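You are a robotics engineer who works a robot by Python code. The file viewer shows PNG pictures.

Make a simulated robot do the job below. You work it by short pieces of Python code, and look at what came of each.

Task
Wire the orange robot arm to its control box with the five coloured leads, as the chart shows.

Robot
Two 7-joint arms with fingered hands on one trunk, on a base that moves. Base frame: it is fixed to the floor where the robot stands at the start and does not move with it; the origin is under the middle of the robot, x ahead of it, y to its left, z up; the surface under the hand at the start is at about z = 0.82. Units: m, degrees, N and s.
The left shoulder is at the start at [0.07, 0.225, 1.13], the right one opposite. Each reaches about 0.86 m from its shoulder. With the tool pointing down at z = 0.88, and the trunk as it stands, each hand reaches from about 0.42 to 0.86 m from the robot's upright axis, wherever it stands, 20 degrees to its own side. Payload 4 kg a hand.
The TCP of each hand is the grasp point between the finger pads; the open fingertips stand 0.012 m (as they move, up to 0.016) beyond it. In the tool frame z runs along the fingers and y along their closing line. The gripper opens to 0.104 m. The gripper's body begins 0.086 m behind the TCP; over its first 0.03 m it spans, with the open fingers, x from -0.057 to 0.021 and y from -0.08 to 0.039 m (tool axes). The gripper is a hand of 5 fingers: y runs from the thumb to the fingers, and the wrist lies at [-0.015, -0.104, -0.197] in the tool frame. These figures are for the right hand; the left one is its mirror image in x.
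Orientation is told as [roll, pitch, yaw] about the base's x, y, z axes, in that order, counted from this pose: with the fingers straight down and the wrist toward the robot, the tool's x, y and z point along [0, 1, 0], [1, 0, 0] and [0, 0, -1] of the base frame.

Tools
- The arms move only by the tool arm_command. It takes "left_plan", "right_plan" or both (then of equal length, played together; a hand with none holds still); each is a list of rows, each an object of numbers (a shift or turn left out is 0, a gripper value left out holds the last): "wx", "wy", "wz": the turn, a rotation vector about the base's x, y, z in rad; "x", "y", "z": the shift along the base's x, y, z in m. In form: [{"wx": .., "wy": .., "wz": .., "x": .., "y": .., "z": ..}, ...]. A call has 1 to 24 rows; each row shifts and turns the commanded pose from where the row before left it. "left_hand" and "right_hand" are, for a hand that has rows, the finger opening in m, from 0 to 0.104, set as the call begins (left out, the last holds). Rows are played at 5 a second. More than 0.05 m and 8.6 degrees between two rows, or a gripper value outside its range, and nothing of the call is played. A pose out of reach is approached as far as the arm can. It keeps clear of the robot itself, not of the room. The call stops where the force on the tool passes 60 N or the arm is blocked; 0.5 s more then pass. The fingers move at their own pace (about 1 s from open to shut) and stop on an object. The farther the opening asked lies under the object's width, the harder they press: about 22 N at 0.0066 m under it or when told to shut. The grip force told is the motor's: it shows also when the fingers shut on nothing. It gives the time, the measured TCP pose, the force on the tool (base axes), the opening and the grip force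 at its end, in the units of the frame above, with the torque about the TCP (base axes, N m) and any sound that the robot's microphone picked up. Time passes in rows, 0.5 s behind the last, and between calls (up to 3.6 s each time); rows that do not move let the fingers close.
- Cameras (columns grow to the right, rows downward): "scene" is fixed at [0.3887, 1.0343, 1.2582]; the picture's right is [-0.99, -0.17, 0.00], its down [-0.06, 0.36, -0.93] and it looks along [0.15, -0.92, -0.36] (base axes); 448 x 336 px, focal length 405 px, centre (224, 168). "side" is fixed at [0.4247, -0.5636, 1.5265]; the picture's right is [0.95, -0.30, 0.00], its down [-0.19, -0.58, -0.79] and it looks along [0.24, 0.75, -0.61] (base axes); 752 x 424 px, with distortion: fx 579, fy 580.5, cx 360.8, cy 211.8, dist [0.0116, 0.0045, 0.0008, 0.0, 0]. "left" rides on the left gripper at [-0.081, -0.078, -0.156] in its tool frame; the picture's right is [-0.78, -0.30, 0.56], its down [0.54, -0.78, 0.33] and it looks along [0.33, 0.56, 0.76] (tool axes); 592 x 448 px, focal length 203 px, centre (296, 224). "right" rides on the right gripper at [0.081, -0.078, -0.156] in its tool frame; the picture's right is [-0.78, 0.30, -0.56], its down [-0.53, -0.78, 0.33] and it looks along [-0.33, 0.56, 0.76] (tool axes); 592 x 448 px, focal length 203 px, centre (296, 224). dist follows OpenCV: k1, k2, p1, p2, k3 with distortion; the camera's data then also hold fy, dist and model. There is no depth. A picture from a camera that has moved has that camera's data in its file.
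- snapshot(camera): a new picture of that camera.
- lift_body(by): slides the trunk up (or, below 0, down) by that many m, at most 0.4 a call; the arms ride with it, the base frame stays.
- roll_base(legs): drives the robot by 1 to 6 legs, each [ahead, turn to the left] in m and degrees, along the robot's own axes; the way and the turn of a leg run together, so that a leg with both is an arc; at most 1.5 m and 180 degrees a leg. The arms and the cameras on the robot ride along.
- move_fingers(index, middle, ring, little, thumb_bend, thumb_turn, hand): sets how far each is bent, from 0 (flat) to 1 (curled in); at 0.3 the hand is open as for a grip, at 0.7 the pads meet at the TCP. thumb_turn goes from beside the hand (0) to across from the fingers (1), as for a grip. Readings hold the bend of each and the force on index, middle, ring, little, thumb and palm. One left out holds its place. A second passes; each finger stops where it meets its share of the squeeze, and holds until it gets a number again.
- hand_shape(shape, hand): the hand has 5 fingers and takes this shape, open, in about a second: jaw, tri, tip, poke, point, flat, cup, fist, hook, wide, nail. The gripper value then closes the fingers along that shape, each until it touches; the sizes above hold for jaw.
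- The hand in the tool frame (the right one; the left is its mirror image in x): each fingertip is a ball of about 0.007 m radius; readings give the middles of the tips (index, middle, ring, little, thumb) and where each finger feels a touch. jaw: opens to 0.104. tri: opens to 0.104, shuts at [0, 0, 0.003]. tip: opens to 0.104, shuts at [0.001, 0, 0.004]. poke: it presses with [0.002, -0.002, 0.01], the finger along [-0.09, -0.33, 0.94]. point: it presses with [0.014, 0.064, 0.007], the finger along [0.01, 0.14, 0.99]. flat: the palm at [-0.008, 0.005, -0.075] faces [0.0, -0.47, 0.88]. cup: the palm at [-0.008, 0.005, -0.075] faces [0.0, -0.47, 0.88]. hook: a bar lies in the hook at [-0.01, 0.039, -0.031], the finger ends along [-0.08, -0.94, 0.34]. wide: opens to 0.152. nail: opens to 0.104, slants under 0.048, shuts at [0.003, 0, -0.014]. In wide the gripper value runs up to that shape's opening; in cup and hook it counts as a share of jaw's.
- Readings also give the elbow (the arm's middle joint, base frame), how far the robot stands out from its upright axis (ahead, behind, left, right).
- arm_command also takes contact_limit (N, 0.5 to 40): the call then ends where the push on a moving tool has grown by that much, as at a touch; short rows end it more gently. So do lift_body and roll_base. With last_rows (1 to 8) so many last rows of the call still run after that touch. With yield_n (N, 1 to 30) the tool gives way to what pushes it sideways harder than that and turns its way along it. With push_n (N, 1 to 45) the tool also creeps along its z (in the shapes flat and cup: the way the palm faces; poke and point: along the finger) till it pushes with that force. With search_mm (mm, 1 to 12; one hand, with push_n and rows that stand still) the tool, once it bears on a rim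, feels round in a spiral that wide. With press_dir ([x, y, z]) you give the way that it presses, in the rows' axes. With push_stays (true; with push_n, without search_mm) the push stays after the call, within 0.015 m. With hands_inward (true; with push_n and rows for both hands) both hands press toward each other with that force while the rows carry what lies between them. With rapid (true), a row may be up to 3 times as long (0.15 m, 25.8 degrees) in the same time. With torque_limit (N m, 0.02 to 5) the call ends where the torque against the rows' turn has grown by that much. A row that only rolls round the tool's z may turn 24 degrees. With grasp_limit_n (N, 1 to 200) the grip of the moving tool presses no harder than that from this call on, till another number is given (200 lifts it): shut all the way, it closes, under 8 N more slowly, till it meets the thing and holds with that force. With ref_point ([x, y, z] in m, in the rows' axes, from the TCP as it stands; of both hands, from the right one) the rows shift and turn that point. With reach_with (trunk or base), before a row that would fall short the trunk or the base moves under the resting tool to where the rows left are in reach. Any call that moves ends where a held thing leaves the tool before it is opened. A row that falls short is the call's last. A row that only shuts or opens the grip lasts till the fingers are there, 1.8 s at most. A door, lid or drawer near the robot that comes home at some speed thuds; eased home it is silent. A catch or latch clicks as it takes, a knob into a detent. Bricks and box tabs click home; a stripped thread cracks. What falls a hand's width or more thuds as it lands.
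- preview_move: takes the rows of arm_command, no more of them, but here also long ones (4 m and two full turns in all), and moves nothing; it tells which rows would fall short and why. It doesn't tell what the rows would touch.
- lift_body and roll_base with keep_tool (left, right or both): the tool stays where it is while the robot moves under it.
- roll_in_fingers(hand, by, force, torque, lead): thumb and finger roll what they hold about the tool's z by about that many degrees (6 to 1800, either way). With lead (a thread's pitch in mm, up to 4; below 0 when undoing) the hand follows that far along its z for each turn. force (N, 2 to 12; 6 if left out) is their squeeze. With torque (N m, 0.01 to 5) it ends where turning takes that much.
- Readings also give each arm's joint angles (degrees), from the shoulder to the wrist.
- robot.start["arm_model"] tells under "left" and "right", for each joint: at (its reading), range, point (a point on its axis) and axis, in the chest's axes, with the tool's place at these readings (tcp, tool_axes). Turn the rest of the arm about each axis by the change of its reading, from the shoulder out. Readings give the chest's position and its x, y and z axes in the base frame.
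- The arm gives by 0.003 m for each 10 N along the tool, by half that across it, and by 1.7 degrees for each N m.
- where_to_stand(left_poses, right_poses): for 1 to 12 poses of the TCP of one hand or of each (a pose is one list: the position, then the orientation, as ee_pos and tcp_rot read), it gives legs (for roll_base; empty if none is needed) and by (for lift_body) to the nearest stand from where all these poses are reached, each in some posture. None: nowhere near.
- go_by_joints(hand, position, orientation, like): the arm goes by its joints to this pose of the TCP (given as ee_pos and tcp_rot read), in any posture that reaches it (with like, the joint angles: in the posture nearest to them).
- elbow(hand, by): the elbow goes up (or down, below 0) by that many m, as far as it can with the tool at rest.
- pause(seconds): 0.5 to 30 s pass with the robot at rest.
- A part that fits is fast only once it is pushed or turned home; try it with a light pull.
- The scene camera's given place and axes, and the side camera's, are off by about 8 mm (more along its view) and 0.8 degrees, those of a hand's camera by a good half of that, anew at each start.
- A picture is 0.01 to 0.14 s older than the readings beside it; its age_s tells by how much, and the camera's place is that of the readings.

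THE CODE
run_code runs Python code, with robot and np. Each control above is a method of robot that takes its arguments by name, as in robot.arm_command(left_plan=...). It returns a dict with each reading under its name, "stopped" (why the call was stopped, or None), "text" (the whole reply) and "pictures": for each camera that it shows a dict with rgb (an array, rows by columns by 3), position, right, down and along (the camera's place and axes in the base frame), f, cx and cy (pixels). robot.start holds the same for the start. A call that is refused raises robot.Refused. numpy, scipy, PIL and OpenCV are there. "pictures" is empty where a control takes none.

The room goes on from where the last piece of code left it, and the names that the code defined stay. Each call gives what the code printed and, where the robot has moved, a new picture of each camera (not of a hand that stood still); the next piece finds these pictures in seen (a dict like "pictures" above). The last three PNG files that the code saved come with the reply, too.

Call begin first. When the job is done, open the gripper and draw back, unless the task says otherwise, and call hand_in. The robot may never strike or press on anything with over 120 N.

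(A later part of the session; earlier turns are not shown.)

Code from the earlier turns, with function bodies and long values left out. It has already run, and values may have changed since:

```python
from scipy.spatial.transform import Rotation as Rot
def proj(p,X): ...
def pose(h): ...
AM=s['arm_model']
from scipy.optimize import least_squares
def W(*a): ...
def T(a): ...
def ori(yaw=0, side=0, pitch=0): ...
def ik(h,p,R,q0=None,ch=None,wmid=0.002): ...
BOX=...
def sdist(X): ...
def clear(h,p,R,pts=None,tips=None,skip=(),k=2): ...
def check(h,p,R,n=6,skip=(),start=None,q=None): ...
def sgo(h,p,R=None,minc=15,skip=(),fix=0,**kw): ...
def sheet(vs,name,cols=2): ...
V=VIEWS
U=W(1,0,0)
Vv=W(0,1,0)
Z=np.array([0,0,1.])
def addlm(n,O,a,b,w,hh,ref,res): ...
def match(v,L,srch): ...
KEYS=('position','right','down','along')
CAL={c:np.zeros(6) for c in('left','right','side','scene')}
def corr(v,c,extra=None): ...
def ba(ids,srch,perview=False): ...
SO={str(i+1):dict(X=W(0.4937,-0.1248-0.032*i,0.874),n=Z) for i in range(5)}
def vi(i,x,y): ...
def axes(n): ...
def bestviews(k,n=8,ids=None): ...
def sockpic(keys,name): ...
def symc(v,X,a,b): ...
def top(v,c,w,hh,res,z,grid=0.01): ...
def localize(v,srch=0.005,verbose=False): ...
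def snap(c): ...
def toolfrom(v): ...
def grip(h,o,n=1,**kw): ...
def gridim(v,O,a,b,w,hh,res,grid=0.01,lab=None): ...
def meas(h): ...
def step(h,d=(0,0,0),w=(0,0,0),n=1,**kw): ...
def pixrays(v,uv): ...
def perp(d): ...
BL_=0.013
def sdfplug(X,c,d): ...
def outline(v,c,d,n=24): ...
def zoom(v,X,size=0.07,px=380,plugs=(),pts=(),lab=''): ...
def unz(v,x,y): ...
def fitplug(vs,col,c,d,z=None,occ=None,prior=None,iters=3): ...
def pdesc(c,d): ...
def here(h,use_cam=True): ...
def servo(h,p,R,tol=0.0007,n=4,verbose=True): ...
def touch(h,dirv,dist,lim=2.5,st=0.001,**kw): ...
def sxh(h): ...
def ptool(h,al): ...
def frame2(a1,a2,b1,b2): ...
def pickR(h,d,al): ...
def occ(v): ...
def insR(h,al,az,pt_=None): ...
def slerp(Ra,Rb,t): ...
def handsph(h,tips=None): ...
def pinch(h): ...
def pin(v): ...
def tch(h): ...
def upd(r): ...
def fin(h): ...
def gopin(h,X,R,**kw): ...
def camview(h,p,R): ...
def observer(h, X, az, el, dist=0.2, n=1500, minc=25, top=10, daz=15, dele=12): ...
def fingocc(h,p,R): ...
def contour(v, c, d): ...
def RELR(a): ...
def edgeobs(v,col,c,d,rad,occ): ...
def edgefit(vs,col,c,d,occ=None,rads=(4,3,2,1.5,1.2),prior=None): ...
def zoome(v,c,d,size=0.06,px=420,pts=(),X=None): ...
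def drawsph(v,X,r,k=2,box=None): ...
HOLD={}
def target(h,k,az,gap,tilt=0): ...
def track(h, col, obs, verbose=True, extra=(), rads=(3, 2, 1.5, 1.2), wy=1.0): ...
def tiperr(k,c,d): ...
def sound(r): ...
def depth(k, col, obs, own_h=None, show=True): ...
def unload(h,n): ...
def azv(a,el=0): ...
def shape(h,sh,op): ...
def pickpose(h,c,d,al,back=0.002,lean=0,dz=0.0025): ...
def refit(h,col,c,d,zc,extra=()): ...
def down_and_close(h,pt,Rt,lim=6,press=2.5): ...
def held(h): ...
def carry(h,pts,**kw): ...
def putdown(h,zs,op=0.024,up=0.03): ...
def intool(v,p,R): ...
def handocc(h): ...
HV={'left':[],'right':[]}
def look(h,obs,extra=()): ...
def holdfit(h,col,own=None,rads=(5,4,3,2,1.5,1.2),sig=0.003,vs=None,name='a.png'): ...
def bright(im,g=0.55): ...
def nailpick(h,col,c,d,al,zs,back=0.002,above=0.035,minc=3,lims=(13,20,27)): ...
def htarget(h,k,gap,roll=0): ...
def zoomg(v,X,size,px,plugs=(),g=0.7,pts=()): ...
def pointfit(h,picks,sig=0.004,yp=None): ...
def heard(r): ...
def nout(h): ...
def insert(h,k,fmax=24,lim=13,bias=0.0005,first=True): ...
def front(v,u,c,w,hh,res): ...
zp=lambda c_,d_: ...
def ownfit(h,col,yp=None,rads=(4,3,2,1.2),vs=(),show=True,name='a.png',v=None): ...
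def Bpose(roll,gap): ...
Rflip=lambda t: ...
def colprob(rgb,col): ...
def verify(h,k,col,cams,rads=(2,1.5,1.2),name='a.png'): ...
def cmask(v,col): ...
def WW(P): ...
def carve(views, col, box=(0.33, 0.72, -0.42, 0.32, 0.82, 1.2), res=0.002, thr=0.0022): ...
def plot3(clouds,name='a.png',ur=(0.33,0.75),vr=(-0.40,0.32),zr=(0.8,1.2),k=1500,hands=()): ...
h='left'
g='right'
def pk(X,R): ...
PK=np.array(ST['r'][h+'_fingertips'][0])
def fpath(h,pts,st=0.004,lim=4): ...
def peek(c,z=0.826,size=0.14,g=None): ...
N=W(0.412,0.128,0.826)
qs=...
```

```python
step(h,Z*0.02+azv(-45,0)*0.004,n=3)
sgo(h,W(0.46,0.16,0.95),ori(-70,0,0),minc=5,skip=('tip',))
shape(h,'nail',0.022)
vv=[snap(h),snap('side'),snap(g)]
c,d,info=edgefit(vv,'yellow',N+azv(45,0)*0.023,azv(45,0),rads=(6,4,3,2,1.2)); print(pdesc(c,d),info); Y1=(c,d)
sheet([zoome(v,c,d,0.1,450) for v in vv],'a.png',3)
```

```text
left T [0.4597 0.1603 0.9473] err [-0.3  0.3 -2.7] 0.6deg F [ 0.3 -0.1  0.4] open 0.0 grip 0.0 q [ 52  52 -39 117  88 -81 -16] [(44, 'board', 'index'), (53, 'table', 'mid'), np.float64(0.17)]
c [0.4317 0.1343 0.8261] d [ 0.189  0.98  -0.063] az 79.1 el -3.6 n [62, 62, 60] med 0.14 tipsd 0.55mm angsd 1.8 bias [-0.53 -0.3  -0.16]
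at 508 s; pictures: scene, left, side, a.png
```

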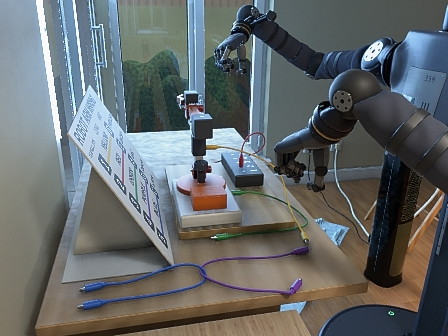

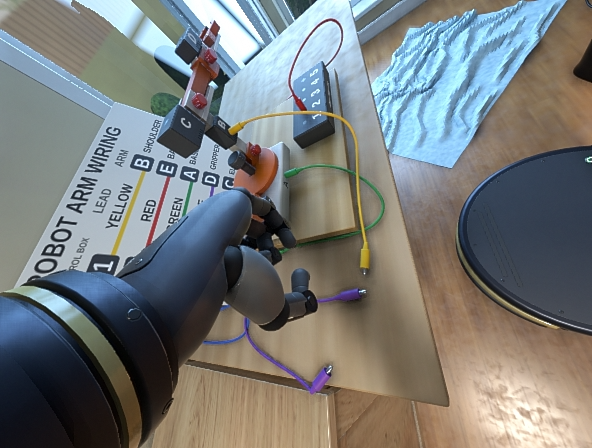

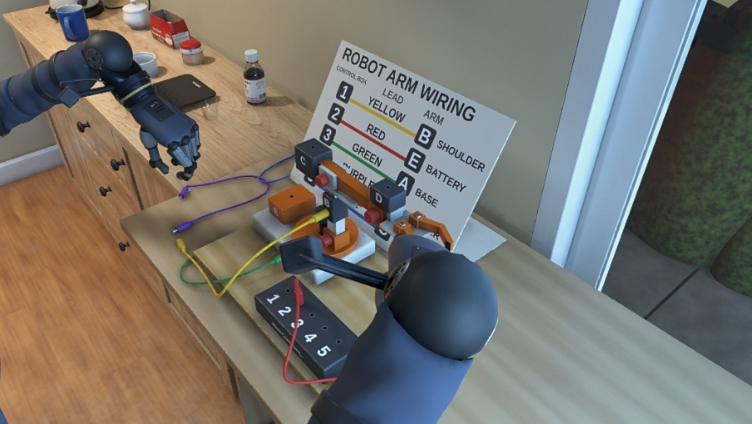

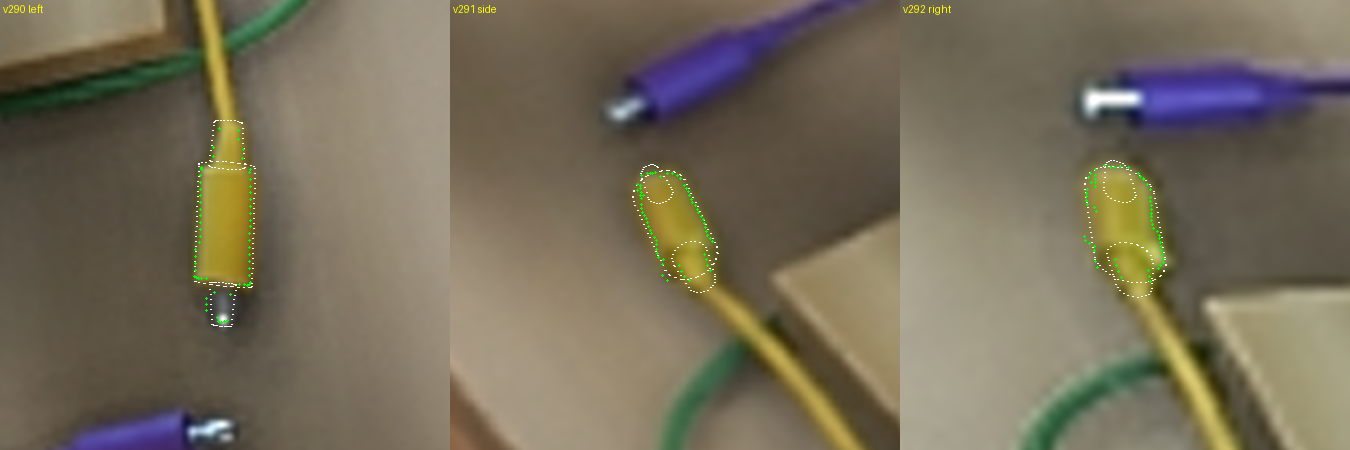

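```python
PTS={}
def poly(pts,st=0.004):
    pts=np.array(pts,float); o=[pts[0]]
    for a,b in zip(pts[:-1],pts[1:]):
        n=max(1,int(np.linalg.norm(b-a)/st)); o+=[a+(b-a)*(i+1)/n for i in range(n)]
    return np.array(o)
def seated(k): PTS['plug'+str(k)]=(poly([T(SO[k]['X']),T(SO[k]['X']+SO[k]['n']*0.032)]),0.006)
print(list(SO))
if '_sd0' not in dir(): _sd0=sdist
def sdist(X):
    out=_sd0(X); Xt=T(X)
    for k,(P,r) in PTS.items(): out[k]=np.linalg.norm(Xt[:,None]-P[None],axis=2).min(1)-r
    return out
BOX.pop('cab',None); BOX.pop('gplug',None)
K={str(k):k for k in SO}
for k in '2AB': seated(K[k])
PTS['redc']=(poly([(0.494,-0.157,0.91),(0.49,-0.165,0.93),(0.475,-0.19,0.94),(0.43,-0.24,0.935),(0.397,-0.265,0.905),(0.41,-0.285,0.87),(0.45,-0.3,0.85),(0.53,-0.305,0.825)]),0.002)
c,d=Y1
for al in(55,62,68):
    p,R=pickpose(h,c,d,al); q,e,mg,pts=ik(h,p,R,[94,16,-117,91,115,-101,-117]); print('pick',al,q.round(0),round(mg),clear(h,p,R,pts,skip=('tip',),k=3))
    HOLD[h]=(pinch(h)+ptool(h,al)*0.002,ptool(h,al))
    for az in(-30,-40,-50,-60):
        p,R=target(h,K['1'],az,-0.009); q,e,mg,pts=ik(h,p,R,q); print('  ins',az,q.round(0),round(e,1),round(mg),clear(h,p,R,pts,tips=0.008,k=4))
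```

```text
['1', '2', '3', '4', '5', 'E', 'C', 'D', 'A', 'B']
pick 55 [  90.    7. -121.   79.  114. -106. -111.] 9 [(-3, 'table', 'c_little'), (2, 'board', 'c_little'), (40, 'Cbox', 'wrist')]
  ins -30 [ 62.  23. -80. 106.  55. -33. -55.] 0.0 38 [(6, 'plug2', 'index'), (7, 'cbox', 'tip_index'), (8, 'redc', 'c_ring'), (41, 'base', 'thumb')]
  ins -40 [ 59.  23. -73. 101.  78. -37. -85.] 0.0 43 [(7, 'cbox', 'tip_index'), (9, 'plug2', 'tip_index'), (13, 'redc', 'c_ring'), (36, 'base', 'thumb')]
  ins -50 [  54.   19.  -64.   95.   91.  -49. -106.] 0.0 42 [(7, 'cbox', 'tip_index'), (13, 'plug2', 'tip_index'), (17, 'redc', 'c_ring'), (32, 'base', 'thumb')]
  ins -60 [  52.   15.  -58.   87.   98.  -61. -119.] 0.0 38 [(7, 'cbox', 'tip_index'), (15, 'plug2', 'tip_index'), (22, 'redc', 'c_ring'), (29, 'base', 'thumb')]
pick 62 [  91.   10. -118.   81.  114. -104. -114.] 11 [(2, 'board', 'c_little'), (4, 'table', 'c_little'), (37, 'Cbox', 'wrist')]
  ins -30 [ 62.  25. -83. 107.  43. -27. -50.] 0.0 37 [(6, 'plug2', 'tip_index'), (7, 'cbox', 'tip_index'), (12, 'redc', 'c_ring'), (41, 'base', 'thumb')]
  ins -40 [ 56.  24. -73. 103.  76. -31. -89.] 0.0 41 [(7, 'cbox', 'tip_index'), (9, 'plug2', 'tip_index'), (17, 'redc', 'c_ring'), (29, 'board', 'cam')]
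  ins -50 [  49.   20.  -60.   96.   91.  -46. -113.] 0.0 43 [(7, 'cbox', 'tip_index'), (13, 'plug2', 'tip_index'), (22, 'redc', 'c_ring'), (27, 'board', 'cam')]
  ins -60 [  47.   15.  -54.   89.   98.  -60. -127.] 0.0 38 [(7, 'cbox', 'tip_index'), (15, 'plug2', 'tip_index'), (26, 'redc', 'c_ring'), (27, 'board', 'cam')]
pick 68 [  90.   14. -115.   83.  114. -102. -117.] 13 [(2, 'board', 'c_little'), (5, 'table', 'index'), (39, 'Cbox', 'wrist')]
  ins -30 [ 58.  26. -82. 108.  33. -22. -46.] 0.0 36 [(6, 'plug2', 'tip_index'), (7, 'cbox', 'tip_index'), (16, 'redc', 'c_ring'), (29, 'board', 'cam')]
  ins -40 [ 55.  26. -75. 103.  76. -24. -94.] 0.0 41 [(7, 'cbox', 'tip_index'), (9, 'plug2', 'tip_index'), (12, 'board', 'cam'), (21, 'redc', 'c_ring')]
  ins -50 [  49.   22.  -64.   97.   97.  -38. -122.] 0.0 45 [(7, 'cbox', 'tip_index'), (10, 'board', 'cam'), (13, 'plug2', 'tip_index'), (25, 'redc', 'tip_index')]
  ins -60 [  46.   17.  -55.   89.  103.  -55. -135.] 0.0 37 [(7, 'cbox', 'tip_index'), (10, 'board', 'cam'), (15, 'plug2', 'tip_index'), (26, 'redc', 'tip_index')]
at 508 s; pictures: none, as the robot has not moved
```

```python
c,d=Y1; al=66
pt,Rt=pickpose(h,c,d,al)
p1,R1=pickpose(h,c,azv(140,0),75)
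sgo(h,p1+Z*0.09,R1,minc=10,skip=('tip',))
sgo(h,pt+Z*0.07,Rt,minc=10,skip=('tip',))
nailpick(h,'yellow',c,d,al,0.82,lims=(10,14))
```

```text
left T [0.4319 0.1339 0.9037] err [ 0.1  0.5 -0. ] 0.4deg F [-1.3  0.3 -0.6] open 0.0208 grip 0.0 q [  68   34  -63   90  111 -106  -64] [(80, 'board', 'index'), (95, 'table', 'index'), np.float64(1.0)]
left T [0.4311 0.1356 0.884 ] err [-0.3 -0.5 -0.1] 0.4deg F [-0.5  0.   0.1] open 0.0208 grip 0.0 q [  94   16 -108   87  117 -111 -113] [(37, 'Cbox', 'wrist'), (65, 'board', 'c_ring'), np.float64(0.83)]
left T [0.4326 0.1352 0.8474] err [ 1.3 -0.9 -1.7] 0.2deg F [0.4 0.6 0.5] open 0.0208 grip 0.0 q [  93   14 -114   84  116 -106 -115] [(27, 'board', 'c_ring'), (37, 'Cbox', 'wrist'), np.float64(1.0)]
left T [0.4311 0.136  0.8319] err [-0.2 -0.1  1.8] 0.1deg F [-0.6  0.1  0.1] open 0.0208 grip 0.1 q [  91   14 -114   84  115 -105 -115] [(10, 'board', 'c_little'), (21, 'table', 'index'), np.float64(1.0)]
refit c [0.4327 0.1362 0.826 ] d [ 0.204  0.979 -0.001] az 78.2 el -0.1 moved [ 1.   2.  -0.1] n [54, 5] med 0.13 tipsd 0.29mm angsd 0.7 bias [-0.14 -0.53] lm 0
servo left left over mm [ 0.4 -0.2 -0.3] deg 0.3 lm 0
STOPPED: stopped in row 11 (left hand): the force on the tool changed by as much as was asked; the commanded pose now lies on the row's line, as far along as t
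t 517.1 left open 0.0217 grip 0.0 ff [0.7, 0.0, 0.0, 0.0, 0.0, 0.0] tips [[-1.7, 18.2, -13.2], [-2.1, -18.7, -14.8]] F [-1.   0.3  0.9] touch [[3.0, 21.4, -7.7], None, None, None, None]
pinch z over target mm [0.3 0.7 0.5]
t 519.6 left open 0.007 grip 6.0 ff [6.2, 0.2, 0.1, 0.0, 6.3, 0.0] tips [[-3.8, 9.5, -13.9], [-3.0, -13.0, -15.9]] F [0.2 0.  2.9] touch [[-2.3, 6.3, -12.0], None, None, None, [-0.6, -8.1, -12.2]]
t 520.7 left open 0.0071 grip 2.4 ff [3.0, 0.0, 0.1, 0.0, 3.0, 0.0] tips [[-2.6, 10.6, -13.1], [-2.4, -13.4, -16.4]] F [-0.3 -0.7 -0.5] touch [[-4.3, 4.5, -13.3], None, None, None, [-2.1, -7.1, -14.4]]
t 522.2 left open 0.006 grip 6.0 ff [5.4, 0.0, 0.0, 0.1, 5.3, 0.0] tips [[-4.5, 8.6, -14.4], [-2.0, -13.1, -13.6]] F [0.8 0.4 0.2] touch [[-3.6, 4.1, -11.6], None, None, None, [-1.8, -6.5, -14.3]]
hold [ -2.5  -1.8 -12.5] [-0.913 -0.002  0.409]
at 522 s; pictures: scene, left, side, a.png
```

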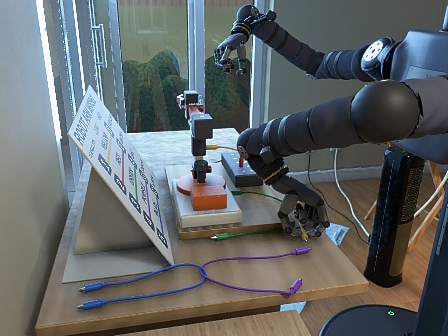

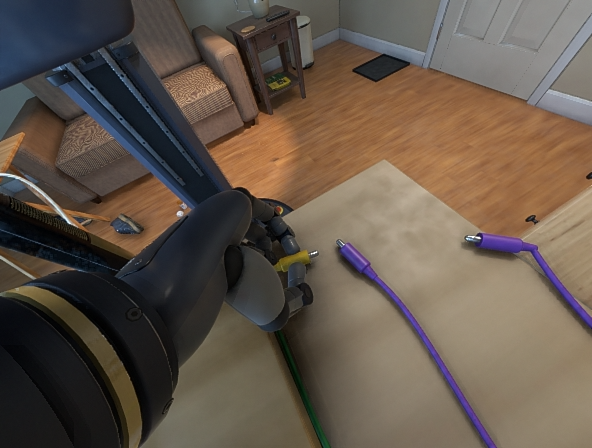

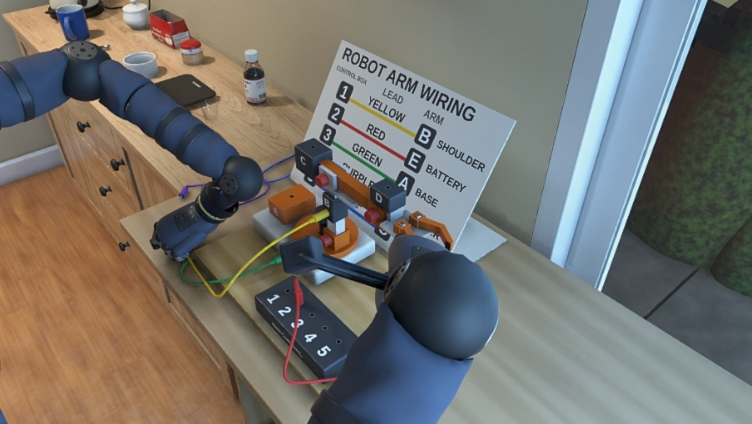

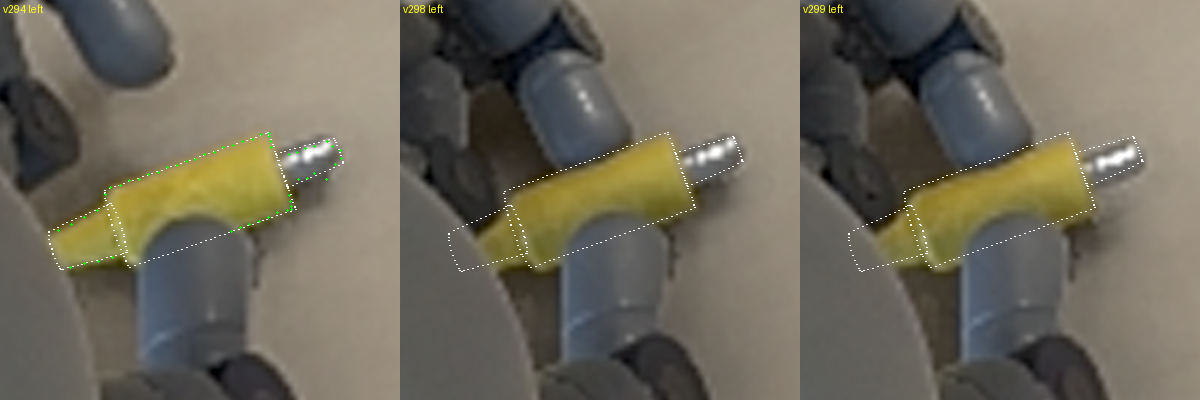

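```python
R0_=pose(h)[1]; _,Ri=target(h,'1',-60,0.02)
ok=carry(h,[(W(0.43,0.125,0.88),None),(W(0.43,0.09,0.93),slerp(R0_,Ri,0.5)),(W(0.45,0.02,0.94),Ri)])
HV[h]=[]; own=look(h,g,('side',)); holdfit(h,'yellow',own)
```

```text
left T [0.4283 0.1309 0.865 ] err [-1.8  2.1 -0.6] 0.2deg F [ 0.4 -0.5 -0.9] open 0.006 grip 6.1 q [  96   13 -115   86  119 -105 -115] [(7, 'board', 'c_little'), (17, 'table', 'index'), np.float64(0.17)]
left T [0.4336 0.0816 0.918 ] err [ 1.2 -1.1  0.8] 0.1deg F [-0.2  0.6 -0.4] open 0.006 grip 5.9 q [  94   39  -97  102  126  -78 -121] [(49, 'Cbox', 'wrist'), (54, 'board', 'thumb'), np.float64(0.17)]
left T [0.4561 0.0098 0.937 ] err [-0.6  2.6  0.7] 0.3deg F [-0.6 -0.9  0.4] open 0.006 grip 6.5 q [  66   50  -79  109  138  -44 -147] [(85, 'table', 'cam'), (94, 'board', 'index'), np.float64(1.0)]
t 528.5 left open 0.006 grip 6.5 ff [5.2, 0.1, 0.0, 0.1, 5.0, 0.0] tips [[-3.8, 7.7, -13.0], [-2.5, -12.9, -14.8]] F [-0.6 -0.9  0.4] touch [[-4.8, 3.8, -12.5], None, None, None, [-2.1, -7.0, -13.1]]
lm 5 [19, 22]
hold [ -2.3  -2.  -11.2] [-0.941 -0.041  0.337] alpha 70.3 tip moved [-0.4 -1.1 -0.3] n [45, 46, 42] med 0.15 tipsd 0.58mm angsd 1.5 bias [ 0.05  0.02 -0.28]
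at 529 s; pictures: scene, left, side, a.png
```

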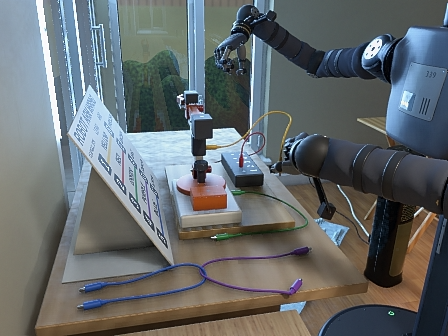

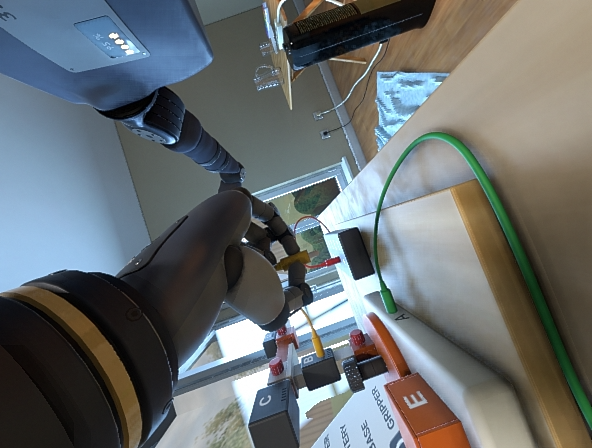

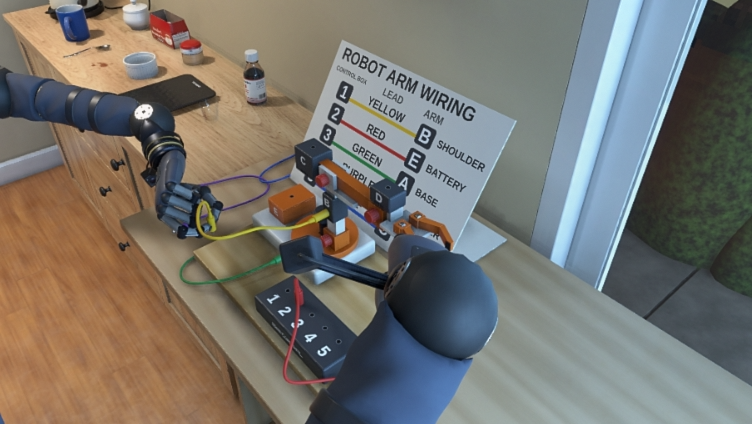

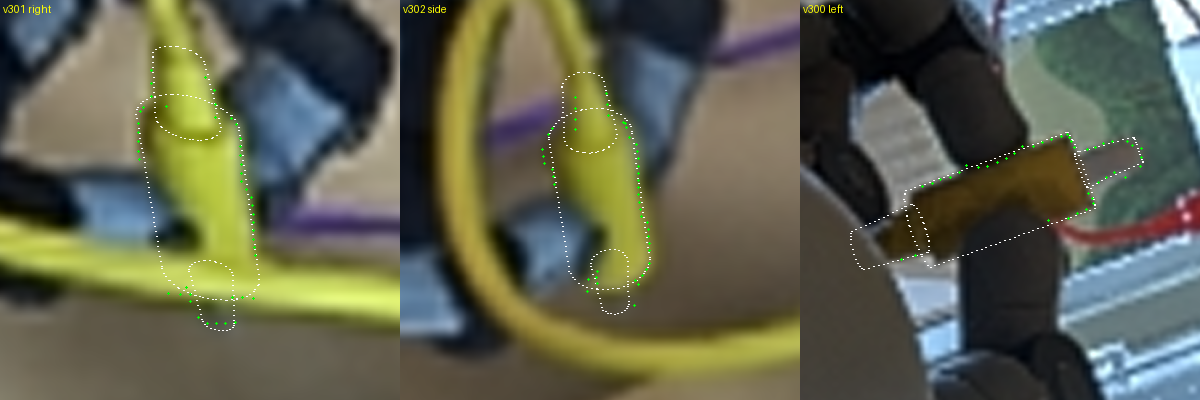

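```python
pi,Ri=target(h,'1',-42,0.012)
print(check(h,pi,Ri,skip=('tip',)))
ok=carry(h,[(W(0.475,-0.05,0.925),slerp(pose(h)[1],Ri,0.7))])
ok=ok and carry(h,[(pi+Ri@pinch(h)+Z*0.004,Ri)])
nh=verify(h,'1','yellow',('side',g),rads=(3,2,1.5,1.2))
```

```text
([(15, 'plug2', 'index'), (19, 'redc', 'index'), np.float64(1.0)], 35, np.float64(0.0), array([  48.,   25.,  -67.,  104.,   81.,  -27., -103.]))
left T [ 0.486  -0.0633  0.9221] err [ 1.6 -2.1  0. ] 0.4deg F [ 0.4 -0.1  0.4] open 0.006 grip 6.5 q [  69   40  -88  110  126  -19 -134] [(49, 'board', 'cam'), (54, 'cbox', 'index'), np.float64(1.0)]
t 530.4 left open 0.006 grip 6.5 ff [5.3, 0.0, 0.0, 0.0, 4.9, 0.1] tips [[-3.8, 7.7, -13.0], [-2.5, -12.9, -14.8]] F [ 0.4 -0.1  0.4] touch [[-3.3, 4.2, -12.7], None, None, None, [-1.3, -7.0, -14.2]]
left T [ 0.5006 -0.1332  0.9111] err [-0.6  0.6  0.5] 0.4deg F [-0.5  0.1 -0.5] open 0.0045 grip 6.2 q [  80   27 -104  105  120    1 -119] [(16, 'plug2', 'index'), (19, 'redc', 'index'), np.float64(1.0)]
t 532.2 left open 0.0045 grip 6.2 ff [6.2, 0.0, 0.0, 0.0, 5.6, 0.0] tips [[-3.7, 8.7, -13.3], [-2.5, -12.9, -14.8]] F [-0.5  0.1 -0.5] touch [[-4.2, 3.6, -12.8], None, None, None, [-1.9, -7.3, -12.9]]
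by hand: tip rel socket 1 [-1.7  1.6 15.8] tilt 0.2 [-0.003  0.002 -1.   ]
by sight: tip rel socket 1 [-0.1  1.1 15.4] tilt 3.5 [ 0.04  -0.047 -0.998]
n [26, 45, 25] med 0.13 tipsd 0.56mm angsd 1.5 bias [ 0.52  0.42 -0.19] lm [21, 19, 0]
at 532 s; pictures: scene, left, side, a.png
```

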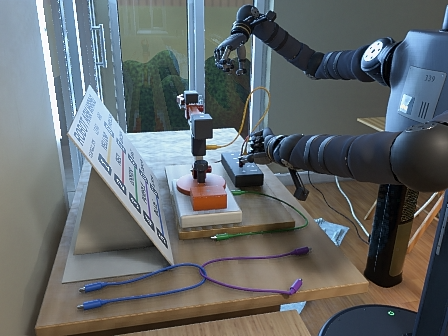

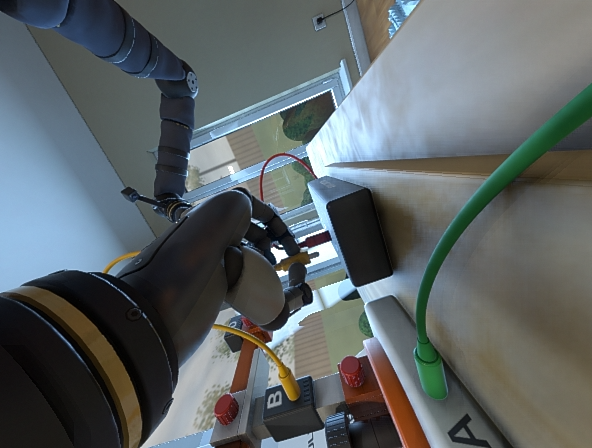

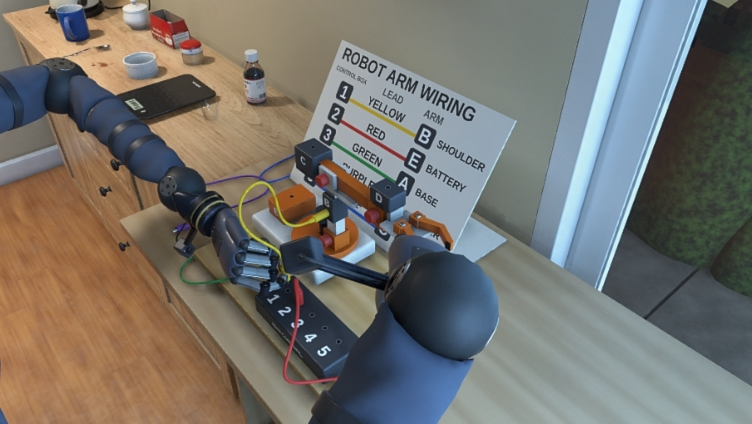

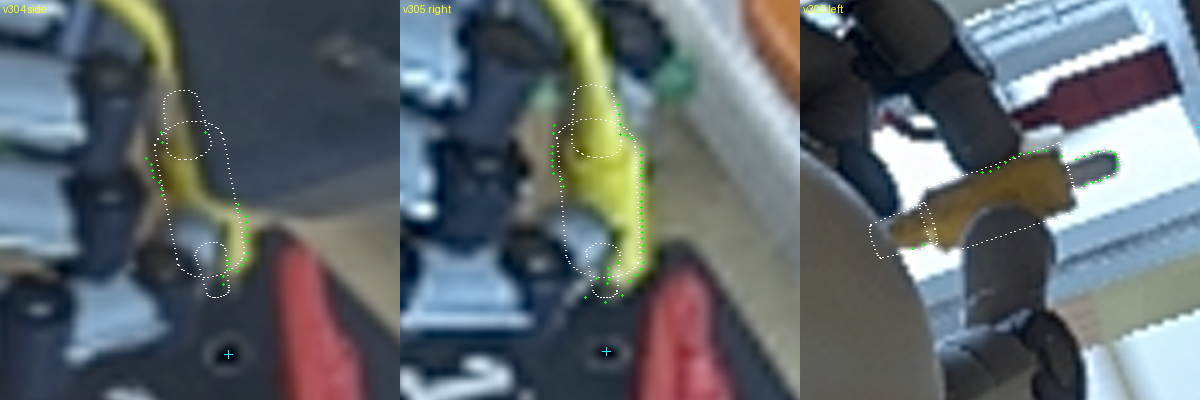

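```python
o=observer(g,SO['1']['X']+Z*0.02,-70,32,dist=0.19,daz=18,dele=10)
if o: sgo(g,*o,minc=12)
pi,Ri=target(h,'1',-42,0.004); servo(h,pi,Ri,n=3)
nh=verify(h,'1','yellow',('side',g),rads=(3,2,1.5,1.2))
```

```text
no observer pose 7
servo left left over mm [-0.4  1.  -0.7] deg 0.5 lm 0
by hand: tip rel socket 1 [-0.2 -1.1  4.1] tilt 0.4 [ 0.007  0.001 -1.   ]
by sight: tip rel socket 1 [ 1.2 -1.2  3.9] tilt 1.8 [ 0.029 -0.01  -1.   ]
n [36, 44, 27] med 0.13 tipsd 0.42mm angsd 1.0 bias [ 0.29  0.04 -0.15] lm [20, 18, 0]
at 534 s; pictures: scene, left, side, a.png
```

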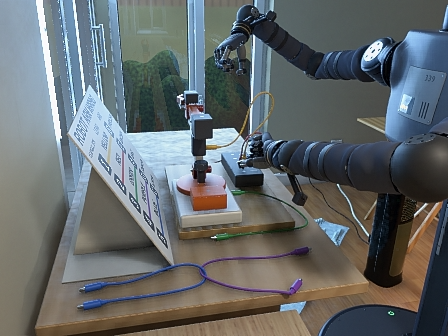

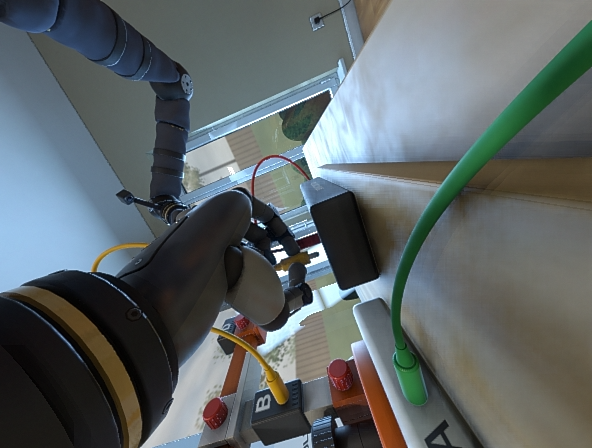

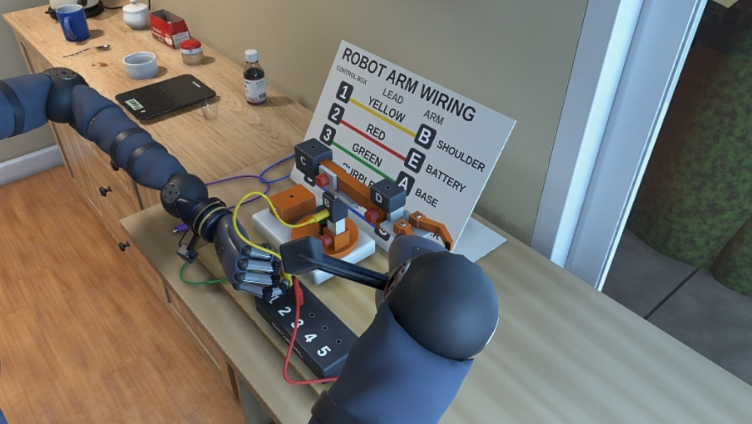

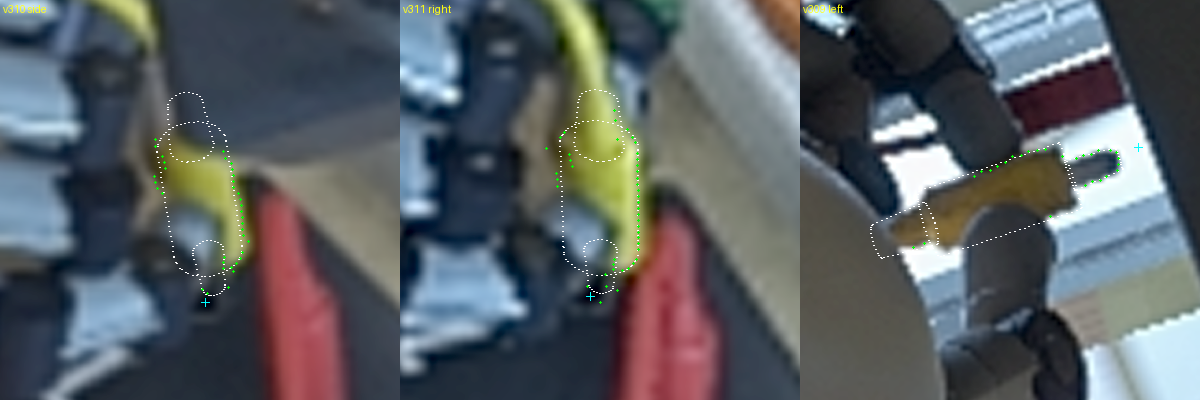

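```python
HOLD[h]=nh
pi,Ri=target(h,'1',-42,0.003); servo(h,pi-U*0.0003,Ri,n=3,tol=0.0005)
nh=verify(h,'1','yellow',('side',g),rads=(2,1.5,1.2))
sheet([bright(zoom(v,SO['1']['X']+Z*0.008,0.045,450,pts=[SO['1']['X']]),0.6) for v in V[-3:]],'b.png',3)
```

```text
servo left left over mm [ 1.1 -0.   1.6] deg 0.4 lm 0
by hand: tip rel socket 1 [-1.9  0.6  0.4] tilt 0.3 [-0.002  0.005 -1.   ]
by sight: tip rel socket 1 [-1.2 -0.7  0.7] tilt 1.1 [ 0.002 -0.019 -1.   ]
n [43, 45, 26] med 0.17 tipsd 0.46mm angsd 1.3 bias [-0.05  0.06 -0.05] lm [20, 18, 0]
at 535 s; pictures: scene, side, a.png, b.png
```

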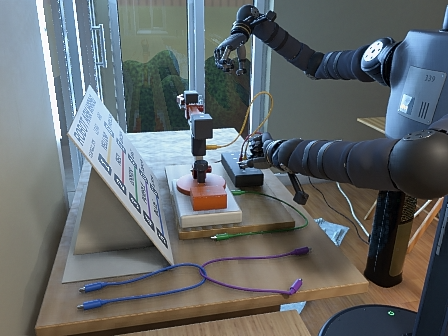

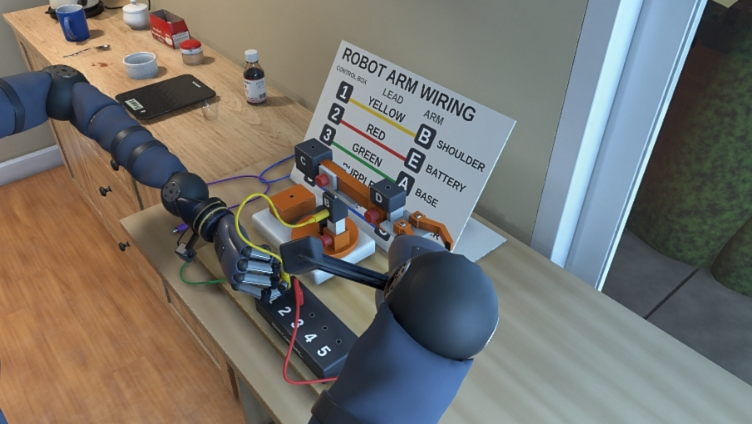

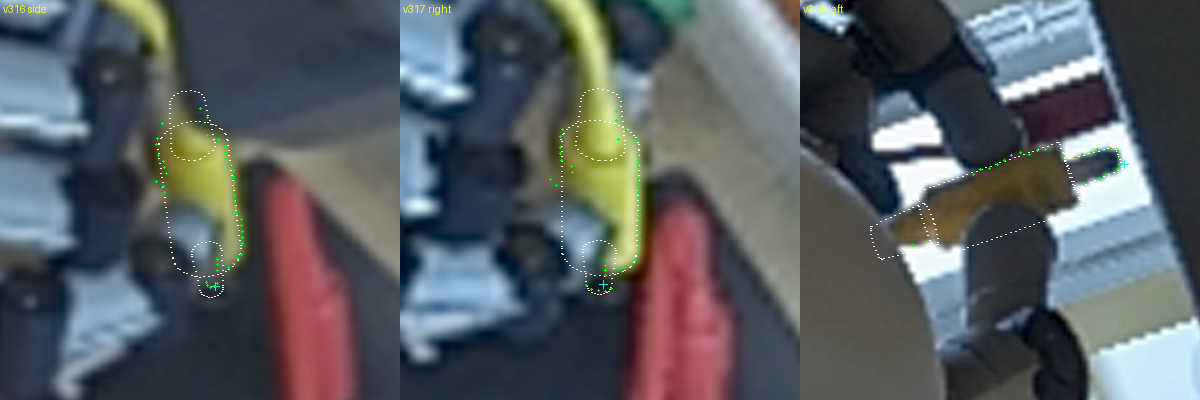

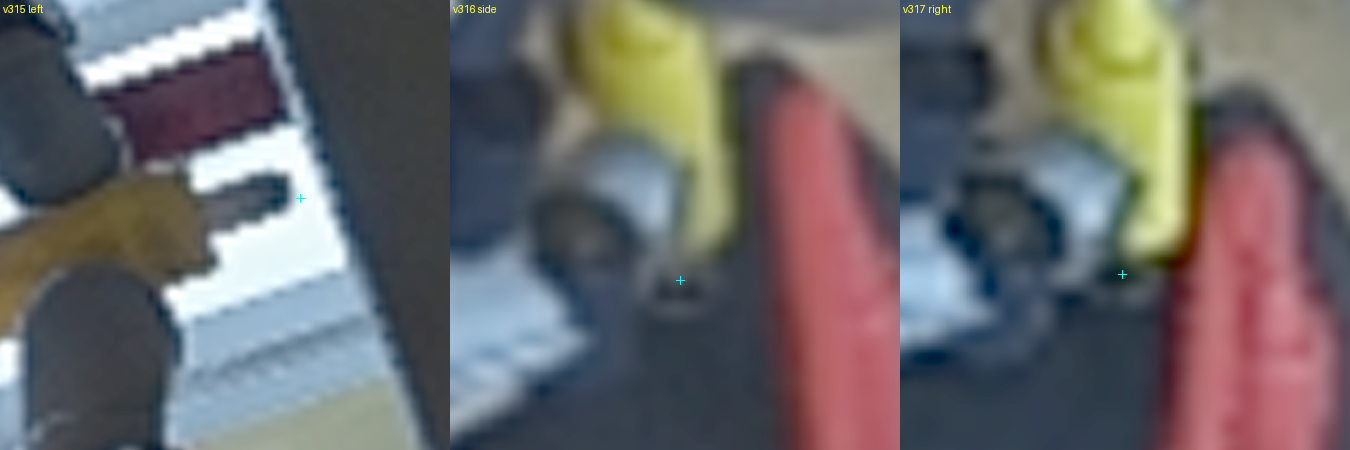

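```python
v=V[-3]; print(v['cam'],T(v['position']))
def seatp(k): return (SO[k]['X']+SO[k]['n']*BL_,-SO[k]['n'])
def boxpts(b,top=True):
    P=[]
    for t in np.linspace(0,1,16):
        P+=[W(b[0]+(b[1]-b[0])*t,b[3],b[5]),W(b[0],b[2]+(b[3]-b[2])*t,b[5]),W(b[1],b[2]+(b[3]-b[2])*t,b[5])]
    for t in np.linspace(0,1,8): P+=[W(b[0],b[3],0.839+(b[5]-0.839)*t),W(b[1],b[3],0.839+(b[5]-0.839)*t)]
    return P
sheet([bright(zoom(v,SO['1']['X'],0.13,700,[seatp('2')],boxpts(BOX['cbox'])),0.6),bright(zoom(v,seatp('A')[0],0.05,350,[seatp('A')]),0.7),bright(zoom(v,seatp('B')[0],0.06,350,[seatp('B')]),0.7)],'a.png',3)
```

```text
left [0.4142 0.0414 0.8732]
at 535 s; pictures: none, as the robot has not moved
```

```python
import os; print(os.getcwd(),[(f,os.path.getmtime(f)) for f in os.listdir('.') if f.endswith('png')][-8:])
sheet([bright(zoom(v,SO['1']['X'],0.13,600,[seatp('2')],boxpts(BOX['cbox'])),0.6),bright(zoom(v,seatp('A')[0],0.05,400,[seatp('A')]),0.7),bright(zoom(v,seatp('B')[0],0.06,400,[seatp('B')]),0.7)],'c.png',3)
```

```text
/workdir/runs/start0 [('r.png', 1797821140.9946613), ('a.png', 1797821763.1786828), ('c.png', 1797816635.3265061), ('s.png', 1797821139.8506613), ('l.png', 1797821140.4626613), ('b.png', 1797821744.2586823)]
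at 535 s; pictures: c.png
```

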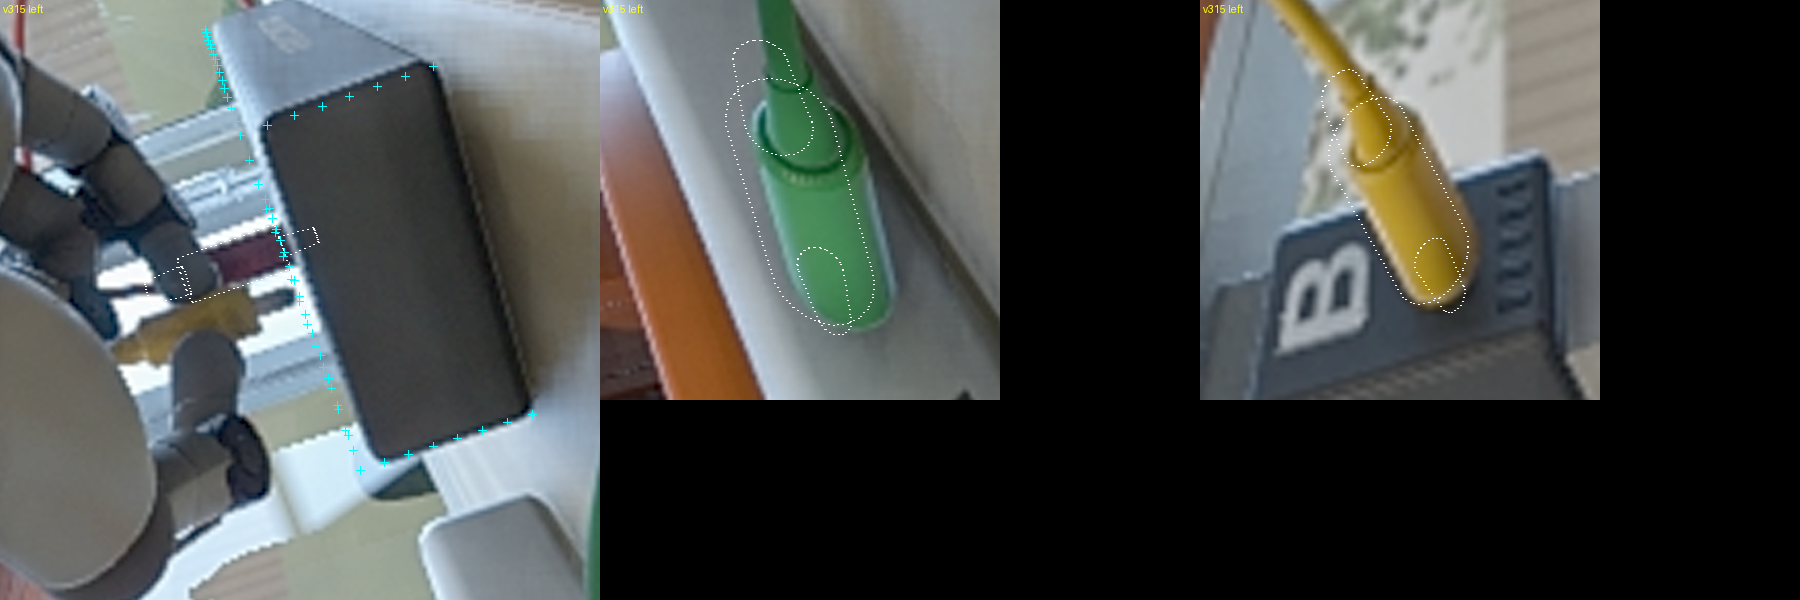

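```python
SEAT={'2':'red','A':'green','B':'yellow'}
def plugloc(v,verbose=False):
    base={k:np.array(v[k]) for k in KEYS}; x=np.zeros(6); occ=None
    if v['cam'] in('left','right'):
        p,R=toolfrom(v); X,r=handocc(v['cam']); occ=(X@R.T+p,r)
    def cam(x):
        w=dict(v); Rm=Rot.from_rotvec(x[3:]).as_matrix(); w['position']=base['position']+x[:3]
        for k in('right','down','along'): w[k]=Rm@base[k]
        return w
    for rad in(7,5,3,2,1.5):
        w=cam(x); O=[]
        for k,col in SEAT.items():
            c,d=seatp(k)
            if (c-w['position'])@w['along']<0.03: continue
            for a,off,uv,n2,wt in edgeobs(w,col,c,d,rad,occ):
                if a<0.0125: O.append(np.r_[c+d*a+off,uv,n2,wt])
        if len(O)<15: return 0
        O=np.array(O)
        res=lambda x:np.r_[((proj(cam(x),O[:,:3])-O[:,3:5])*O[:,5:7]).sum(1)*O[:,7],x/np.array([.002]*3+[.003]*3)*0.6]
        r=least_squares(res,x,loss='cauchy',f_scale=max(0.4,rad*0.3),x_scale=0.001); x=r.x
    v.update({k:cam(x)[k] for k in KEYS if k in('position','right','down','along')}); v['npl']=len(O)
    if verbose: print('plugloc',v['id'],len(O),'shift',(T(x[:3])*1000).round(1),'rot',np.degrees(x[3:]).round(2),'med',np.median(np.abs(r.fun[:-6])).round(2))
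    return len(O)
print(KEYS)
for w in [x for x in V if x['id'] in(303,309,315)]: plugloc(w,True)
v=V[-3]
sheet([bright(zoom(v,SO['1']['X'],0.1,500,[seatp('2')],boxpts(BOX['cbox'])+[SO['1']['X']]),0.6),bright(zoom(v,seatp('A')[0],0.05,400,[seatp('A')]),0.7),bright(zoom(v,seatp('B')[0],0.06,400,[seatp('B')]),0.7)],'c2.png',3)
p,R=toolfrom(v); print('tool by sight - by reading',(T(p-pose(h)[0])*1000).round(1))
ct,dt=nh; X,r=handocc(h); c0=p+R@ct; d0=R@dt
c,d,info=edgefit(V[-3:],'yellow',c0,d0,(X@R.T+p,r),rads=(2,1.5,1.2),prior=lambda cc,dd:np.r_[(cc-c0)/0.002*0.35,(dd-d0)/0.03*0.35]); tiperr('1',c,d); print(info,(R.T@(c-p)*1000).round(1),(R.T@d).round(3))
```

```text
('position', 'right', 'down', 'along')
plugloc 303 90 shift [-2.5 -1.8  0.9] rot [-0.98  0.32 -0.01] med 0.2
plugloc 309 93 shift [-3.6 -3.6  1. ] rot [-0.1   0.    1.38] med 0.24
plugloc 315 82 shift [-2.  -2.   1.8] rot [-0.89  0.11 -0.04] med 0.2
tool by sight - by reading [-3.3 -0.7  0.8]
tip rel socket 1 [-2.9 -3.7  4.2] tilt 1.9 [-0.007 -0.033 -0.999]
n [24, 44, 46] med 0.20 tipsd 0.44mm angsd 1.1 bias [-0.03 -0.04  0.06] [-1.3 -2.2 -8.9] [-0.926 -0.03   0.376]
at 535 s; pictures: c2.png
```

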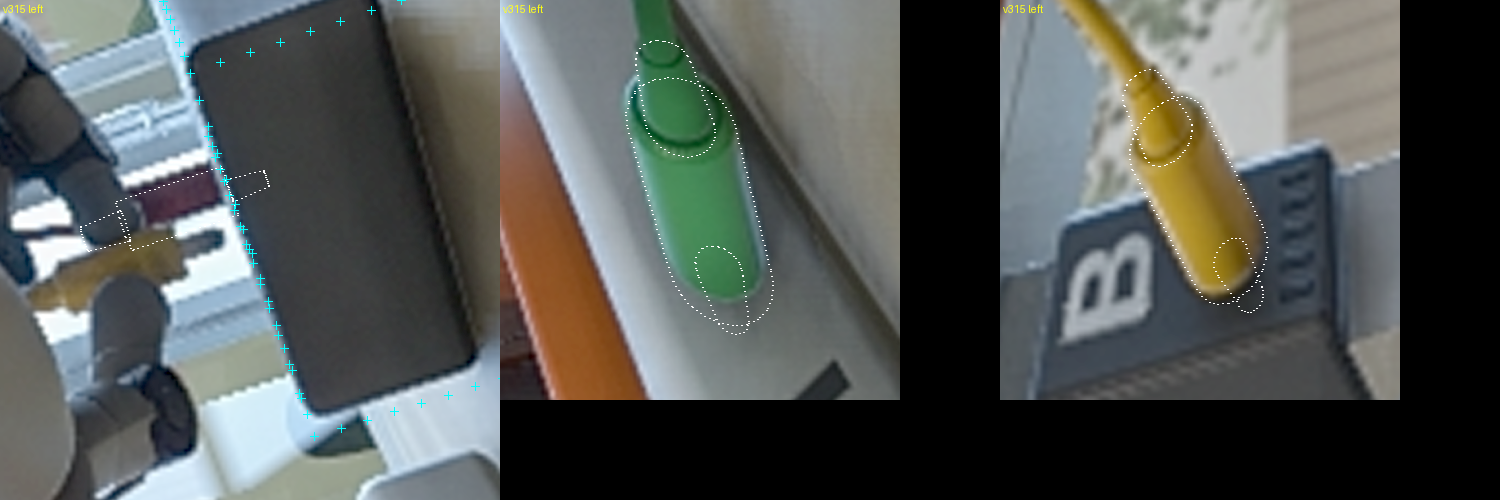

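```python
def boxedges(b,z0):
    # (point a, point b, outward normals of the two faces)
    E=[]; u0,u1,v0,v1,_,z1=b
    for (u,nu) in((u0,-U),(u1,U)):
        E.append((W(u,v0+.006,z1),W(u,v1-.006,z1),nu,Z))
        for (vv,nv) in((v0,-Vv),(v1,Vv)): E.append((W(u,vv,z0+.005),W(u,vv,z1-.006),nu,nv))
    for (vv,nv) in((v0,-Vv),(v1,Vv)): E.append((W(u0+.006,vv,z1),W(u1-.006,vv,z1),nv,Z))
    return E
v=V[-3]; v.update(corr(dict(v,**v['raw']),CAL['left'])); print(T(v['position']))
v['position']=v['position']+Z*0.0026+azv(20,0)*0.0008
sheet([bright(zoom(v,SO['1']['X'],0.11,600,[seatp('2')],boxpts(BOX['cbox'])+[SO['1']['X']]),0.6),bright(zoom(v,seatp('A')[0],0.05,400,[seatp('A')]),0.7),bright(zoom(v,seatp('B')[0],0.06,400,[seatp('B')]),0.7)],'c3.png',3)
p,R=toolfrom(v); print('tool by sight - by reading',(T(p-pose(h)[0])*1000).round(1))
ct,dt=nh; X,r=handocc(h); c0=p+R@ct; d0=R@dt
c,d,info=edgefit(V[-3:],'yellow',c0,d0,(X@R.T+p,r),rads=(2,1.5,1.2),prior=lambda cc,dd:np.r_[(cc-c0)/0.002*0.35,(dd-d0)/0.03*0.35]); tiperr('1',c,d); print(info,(R.T@(c-p)*1000).round(1),(R.T@d).round(3))
sheet([bright(zoome(x,c,d,0.05,400,[SO['1']['X']]),0.75) for x in V[-3:]],'c4.png',3)
```

```text
[0.4142 0.0414 0.8732]
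tool by sight - by reading [-0.6  1.3 -0.2]
tip rel socket 1 [-0.3 -1.1  2.6] tilt 3.2 [ 0.022 -0.051 -0.998]
n [26, 42, 43] med 0.15 tipsd 0.43mm angsd 1.2 bias [-0.28 -0.09 -0.07] [-2.4 -2.4 -9.7] [-0.912 -0.02   0.41 ]
at 535 s; pictures: c3.png, c4.png
```

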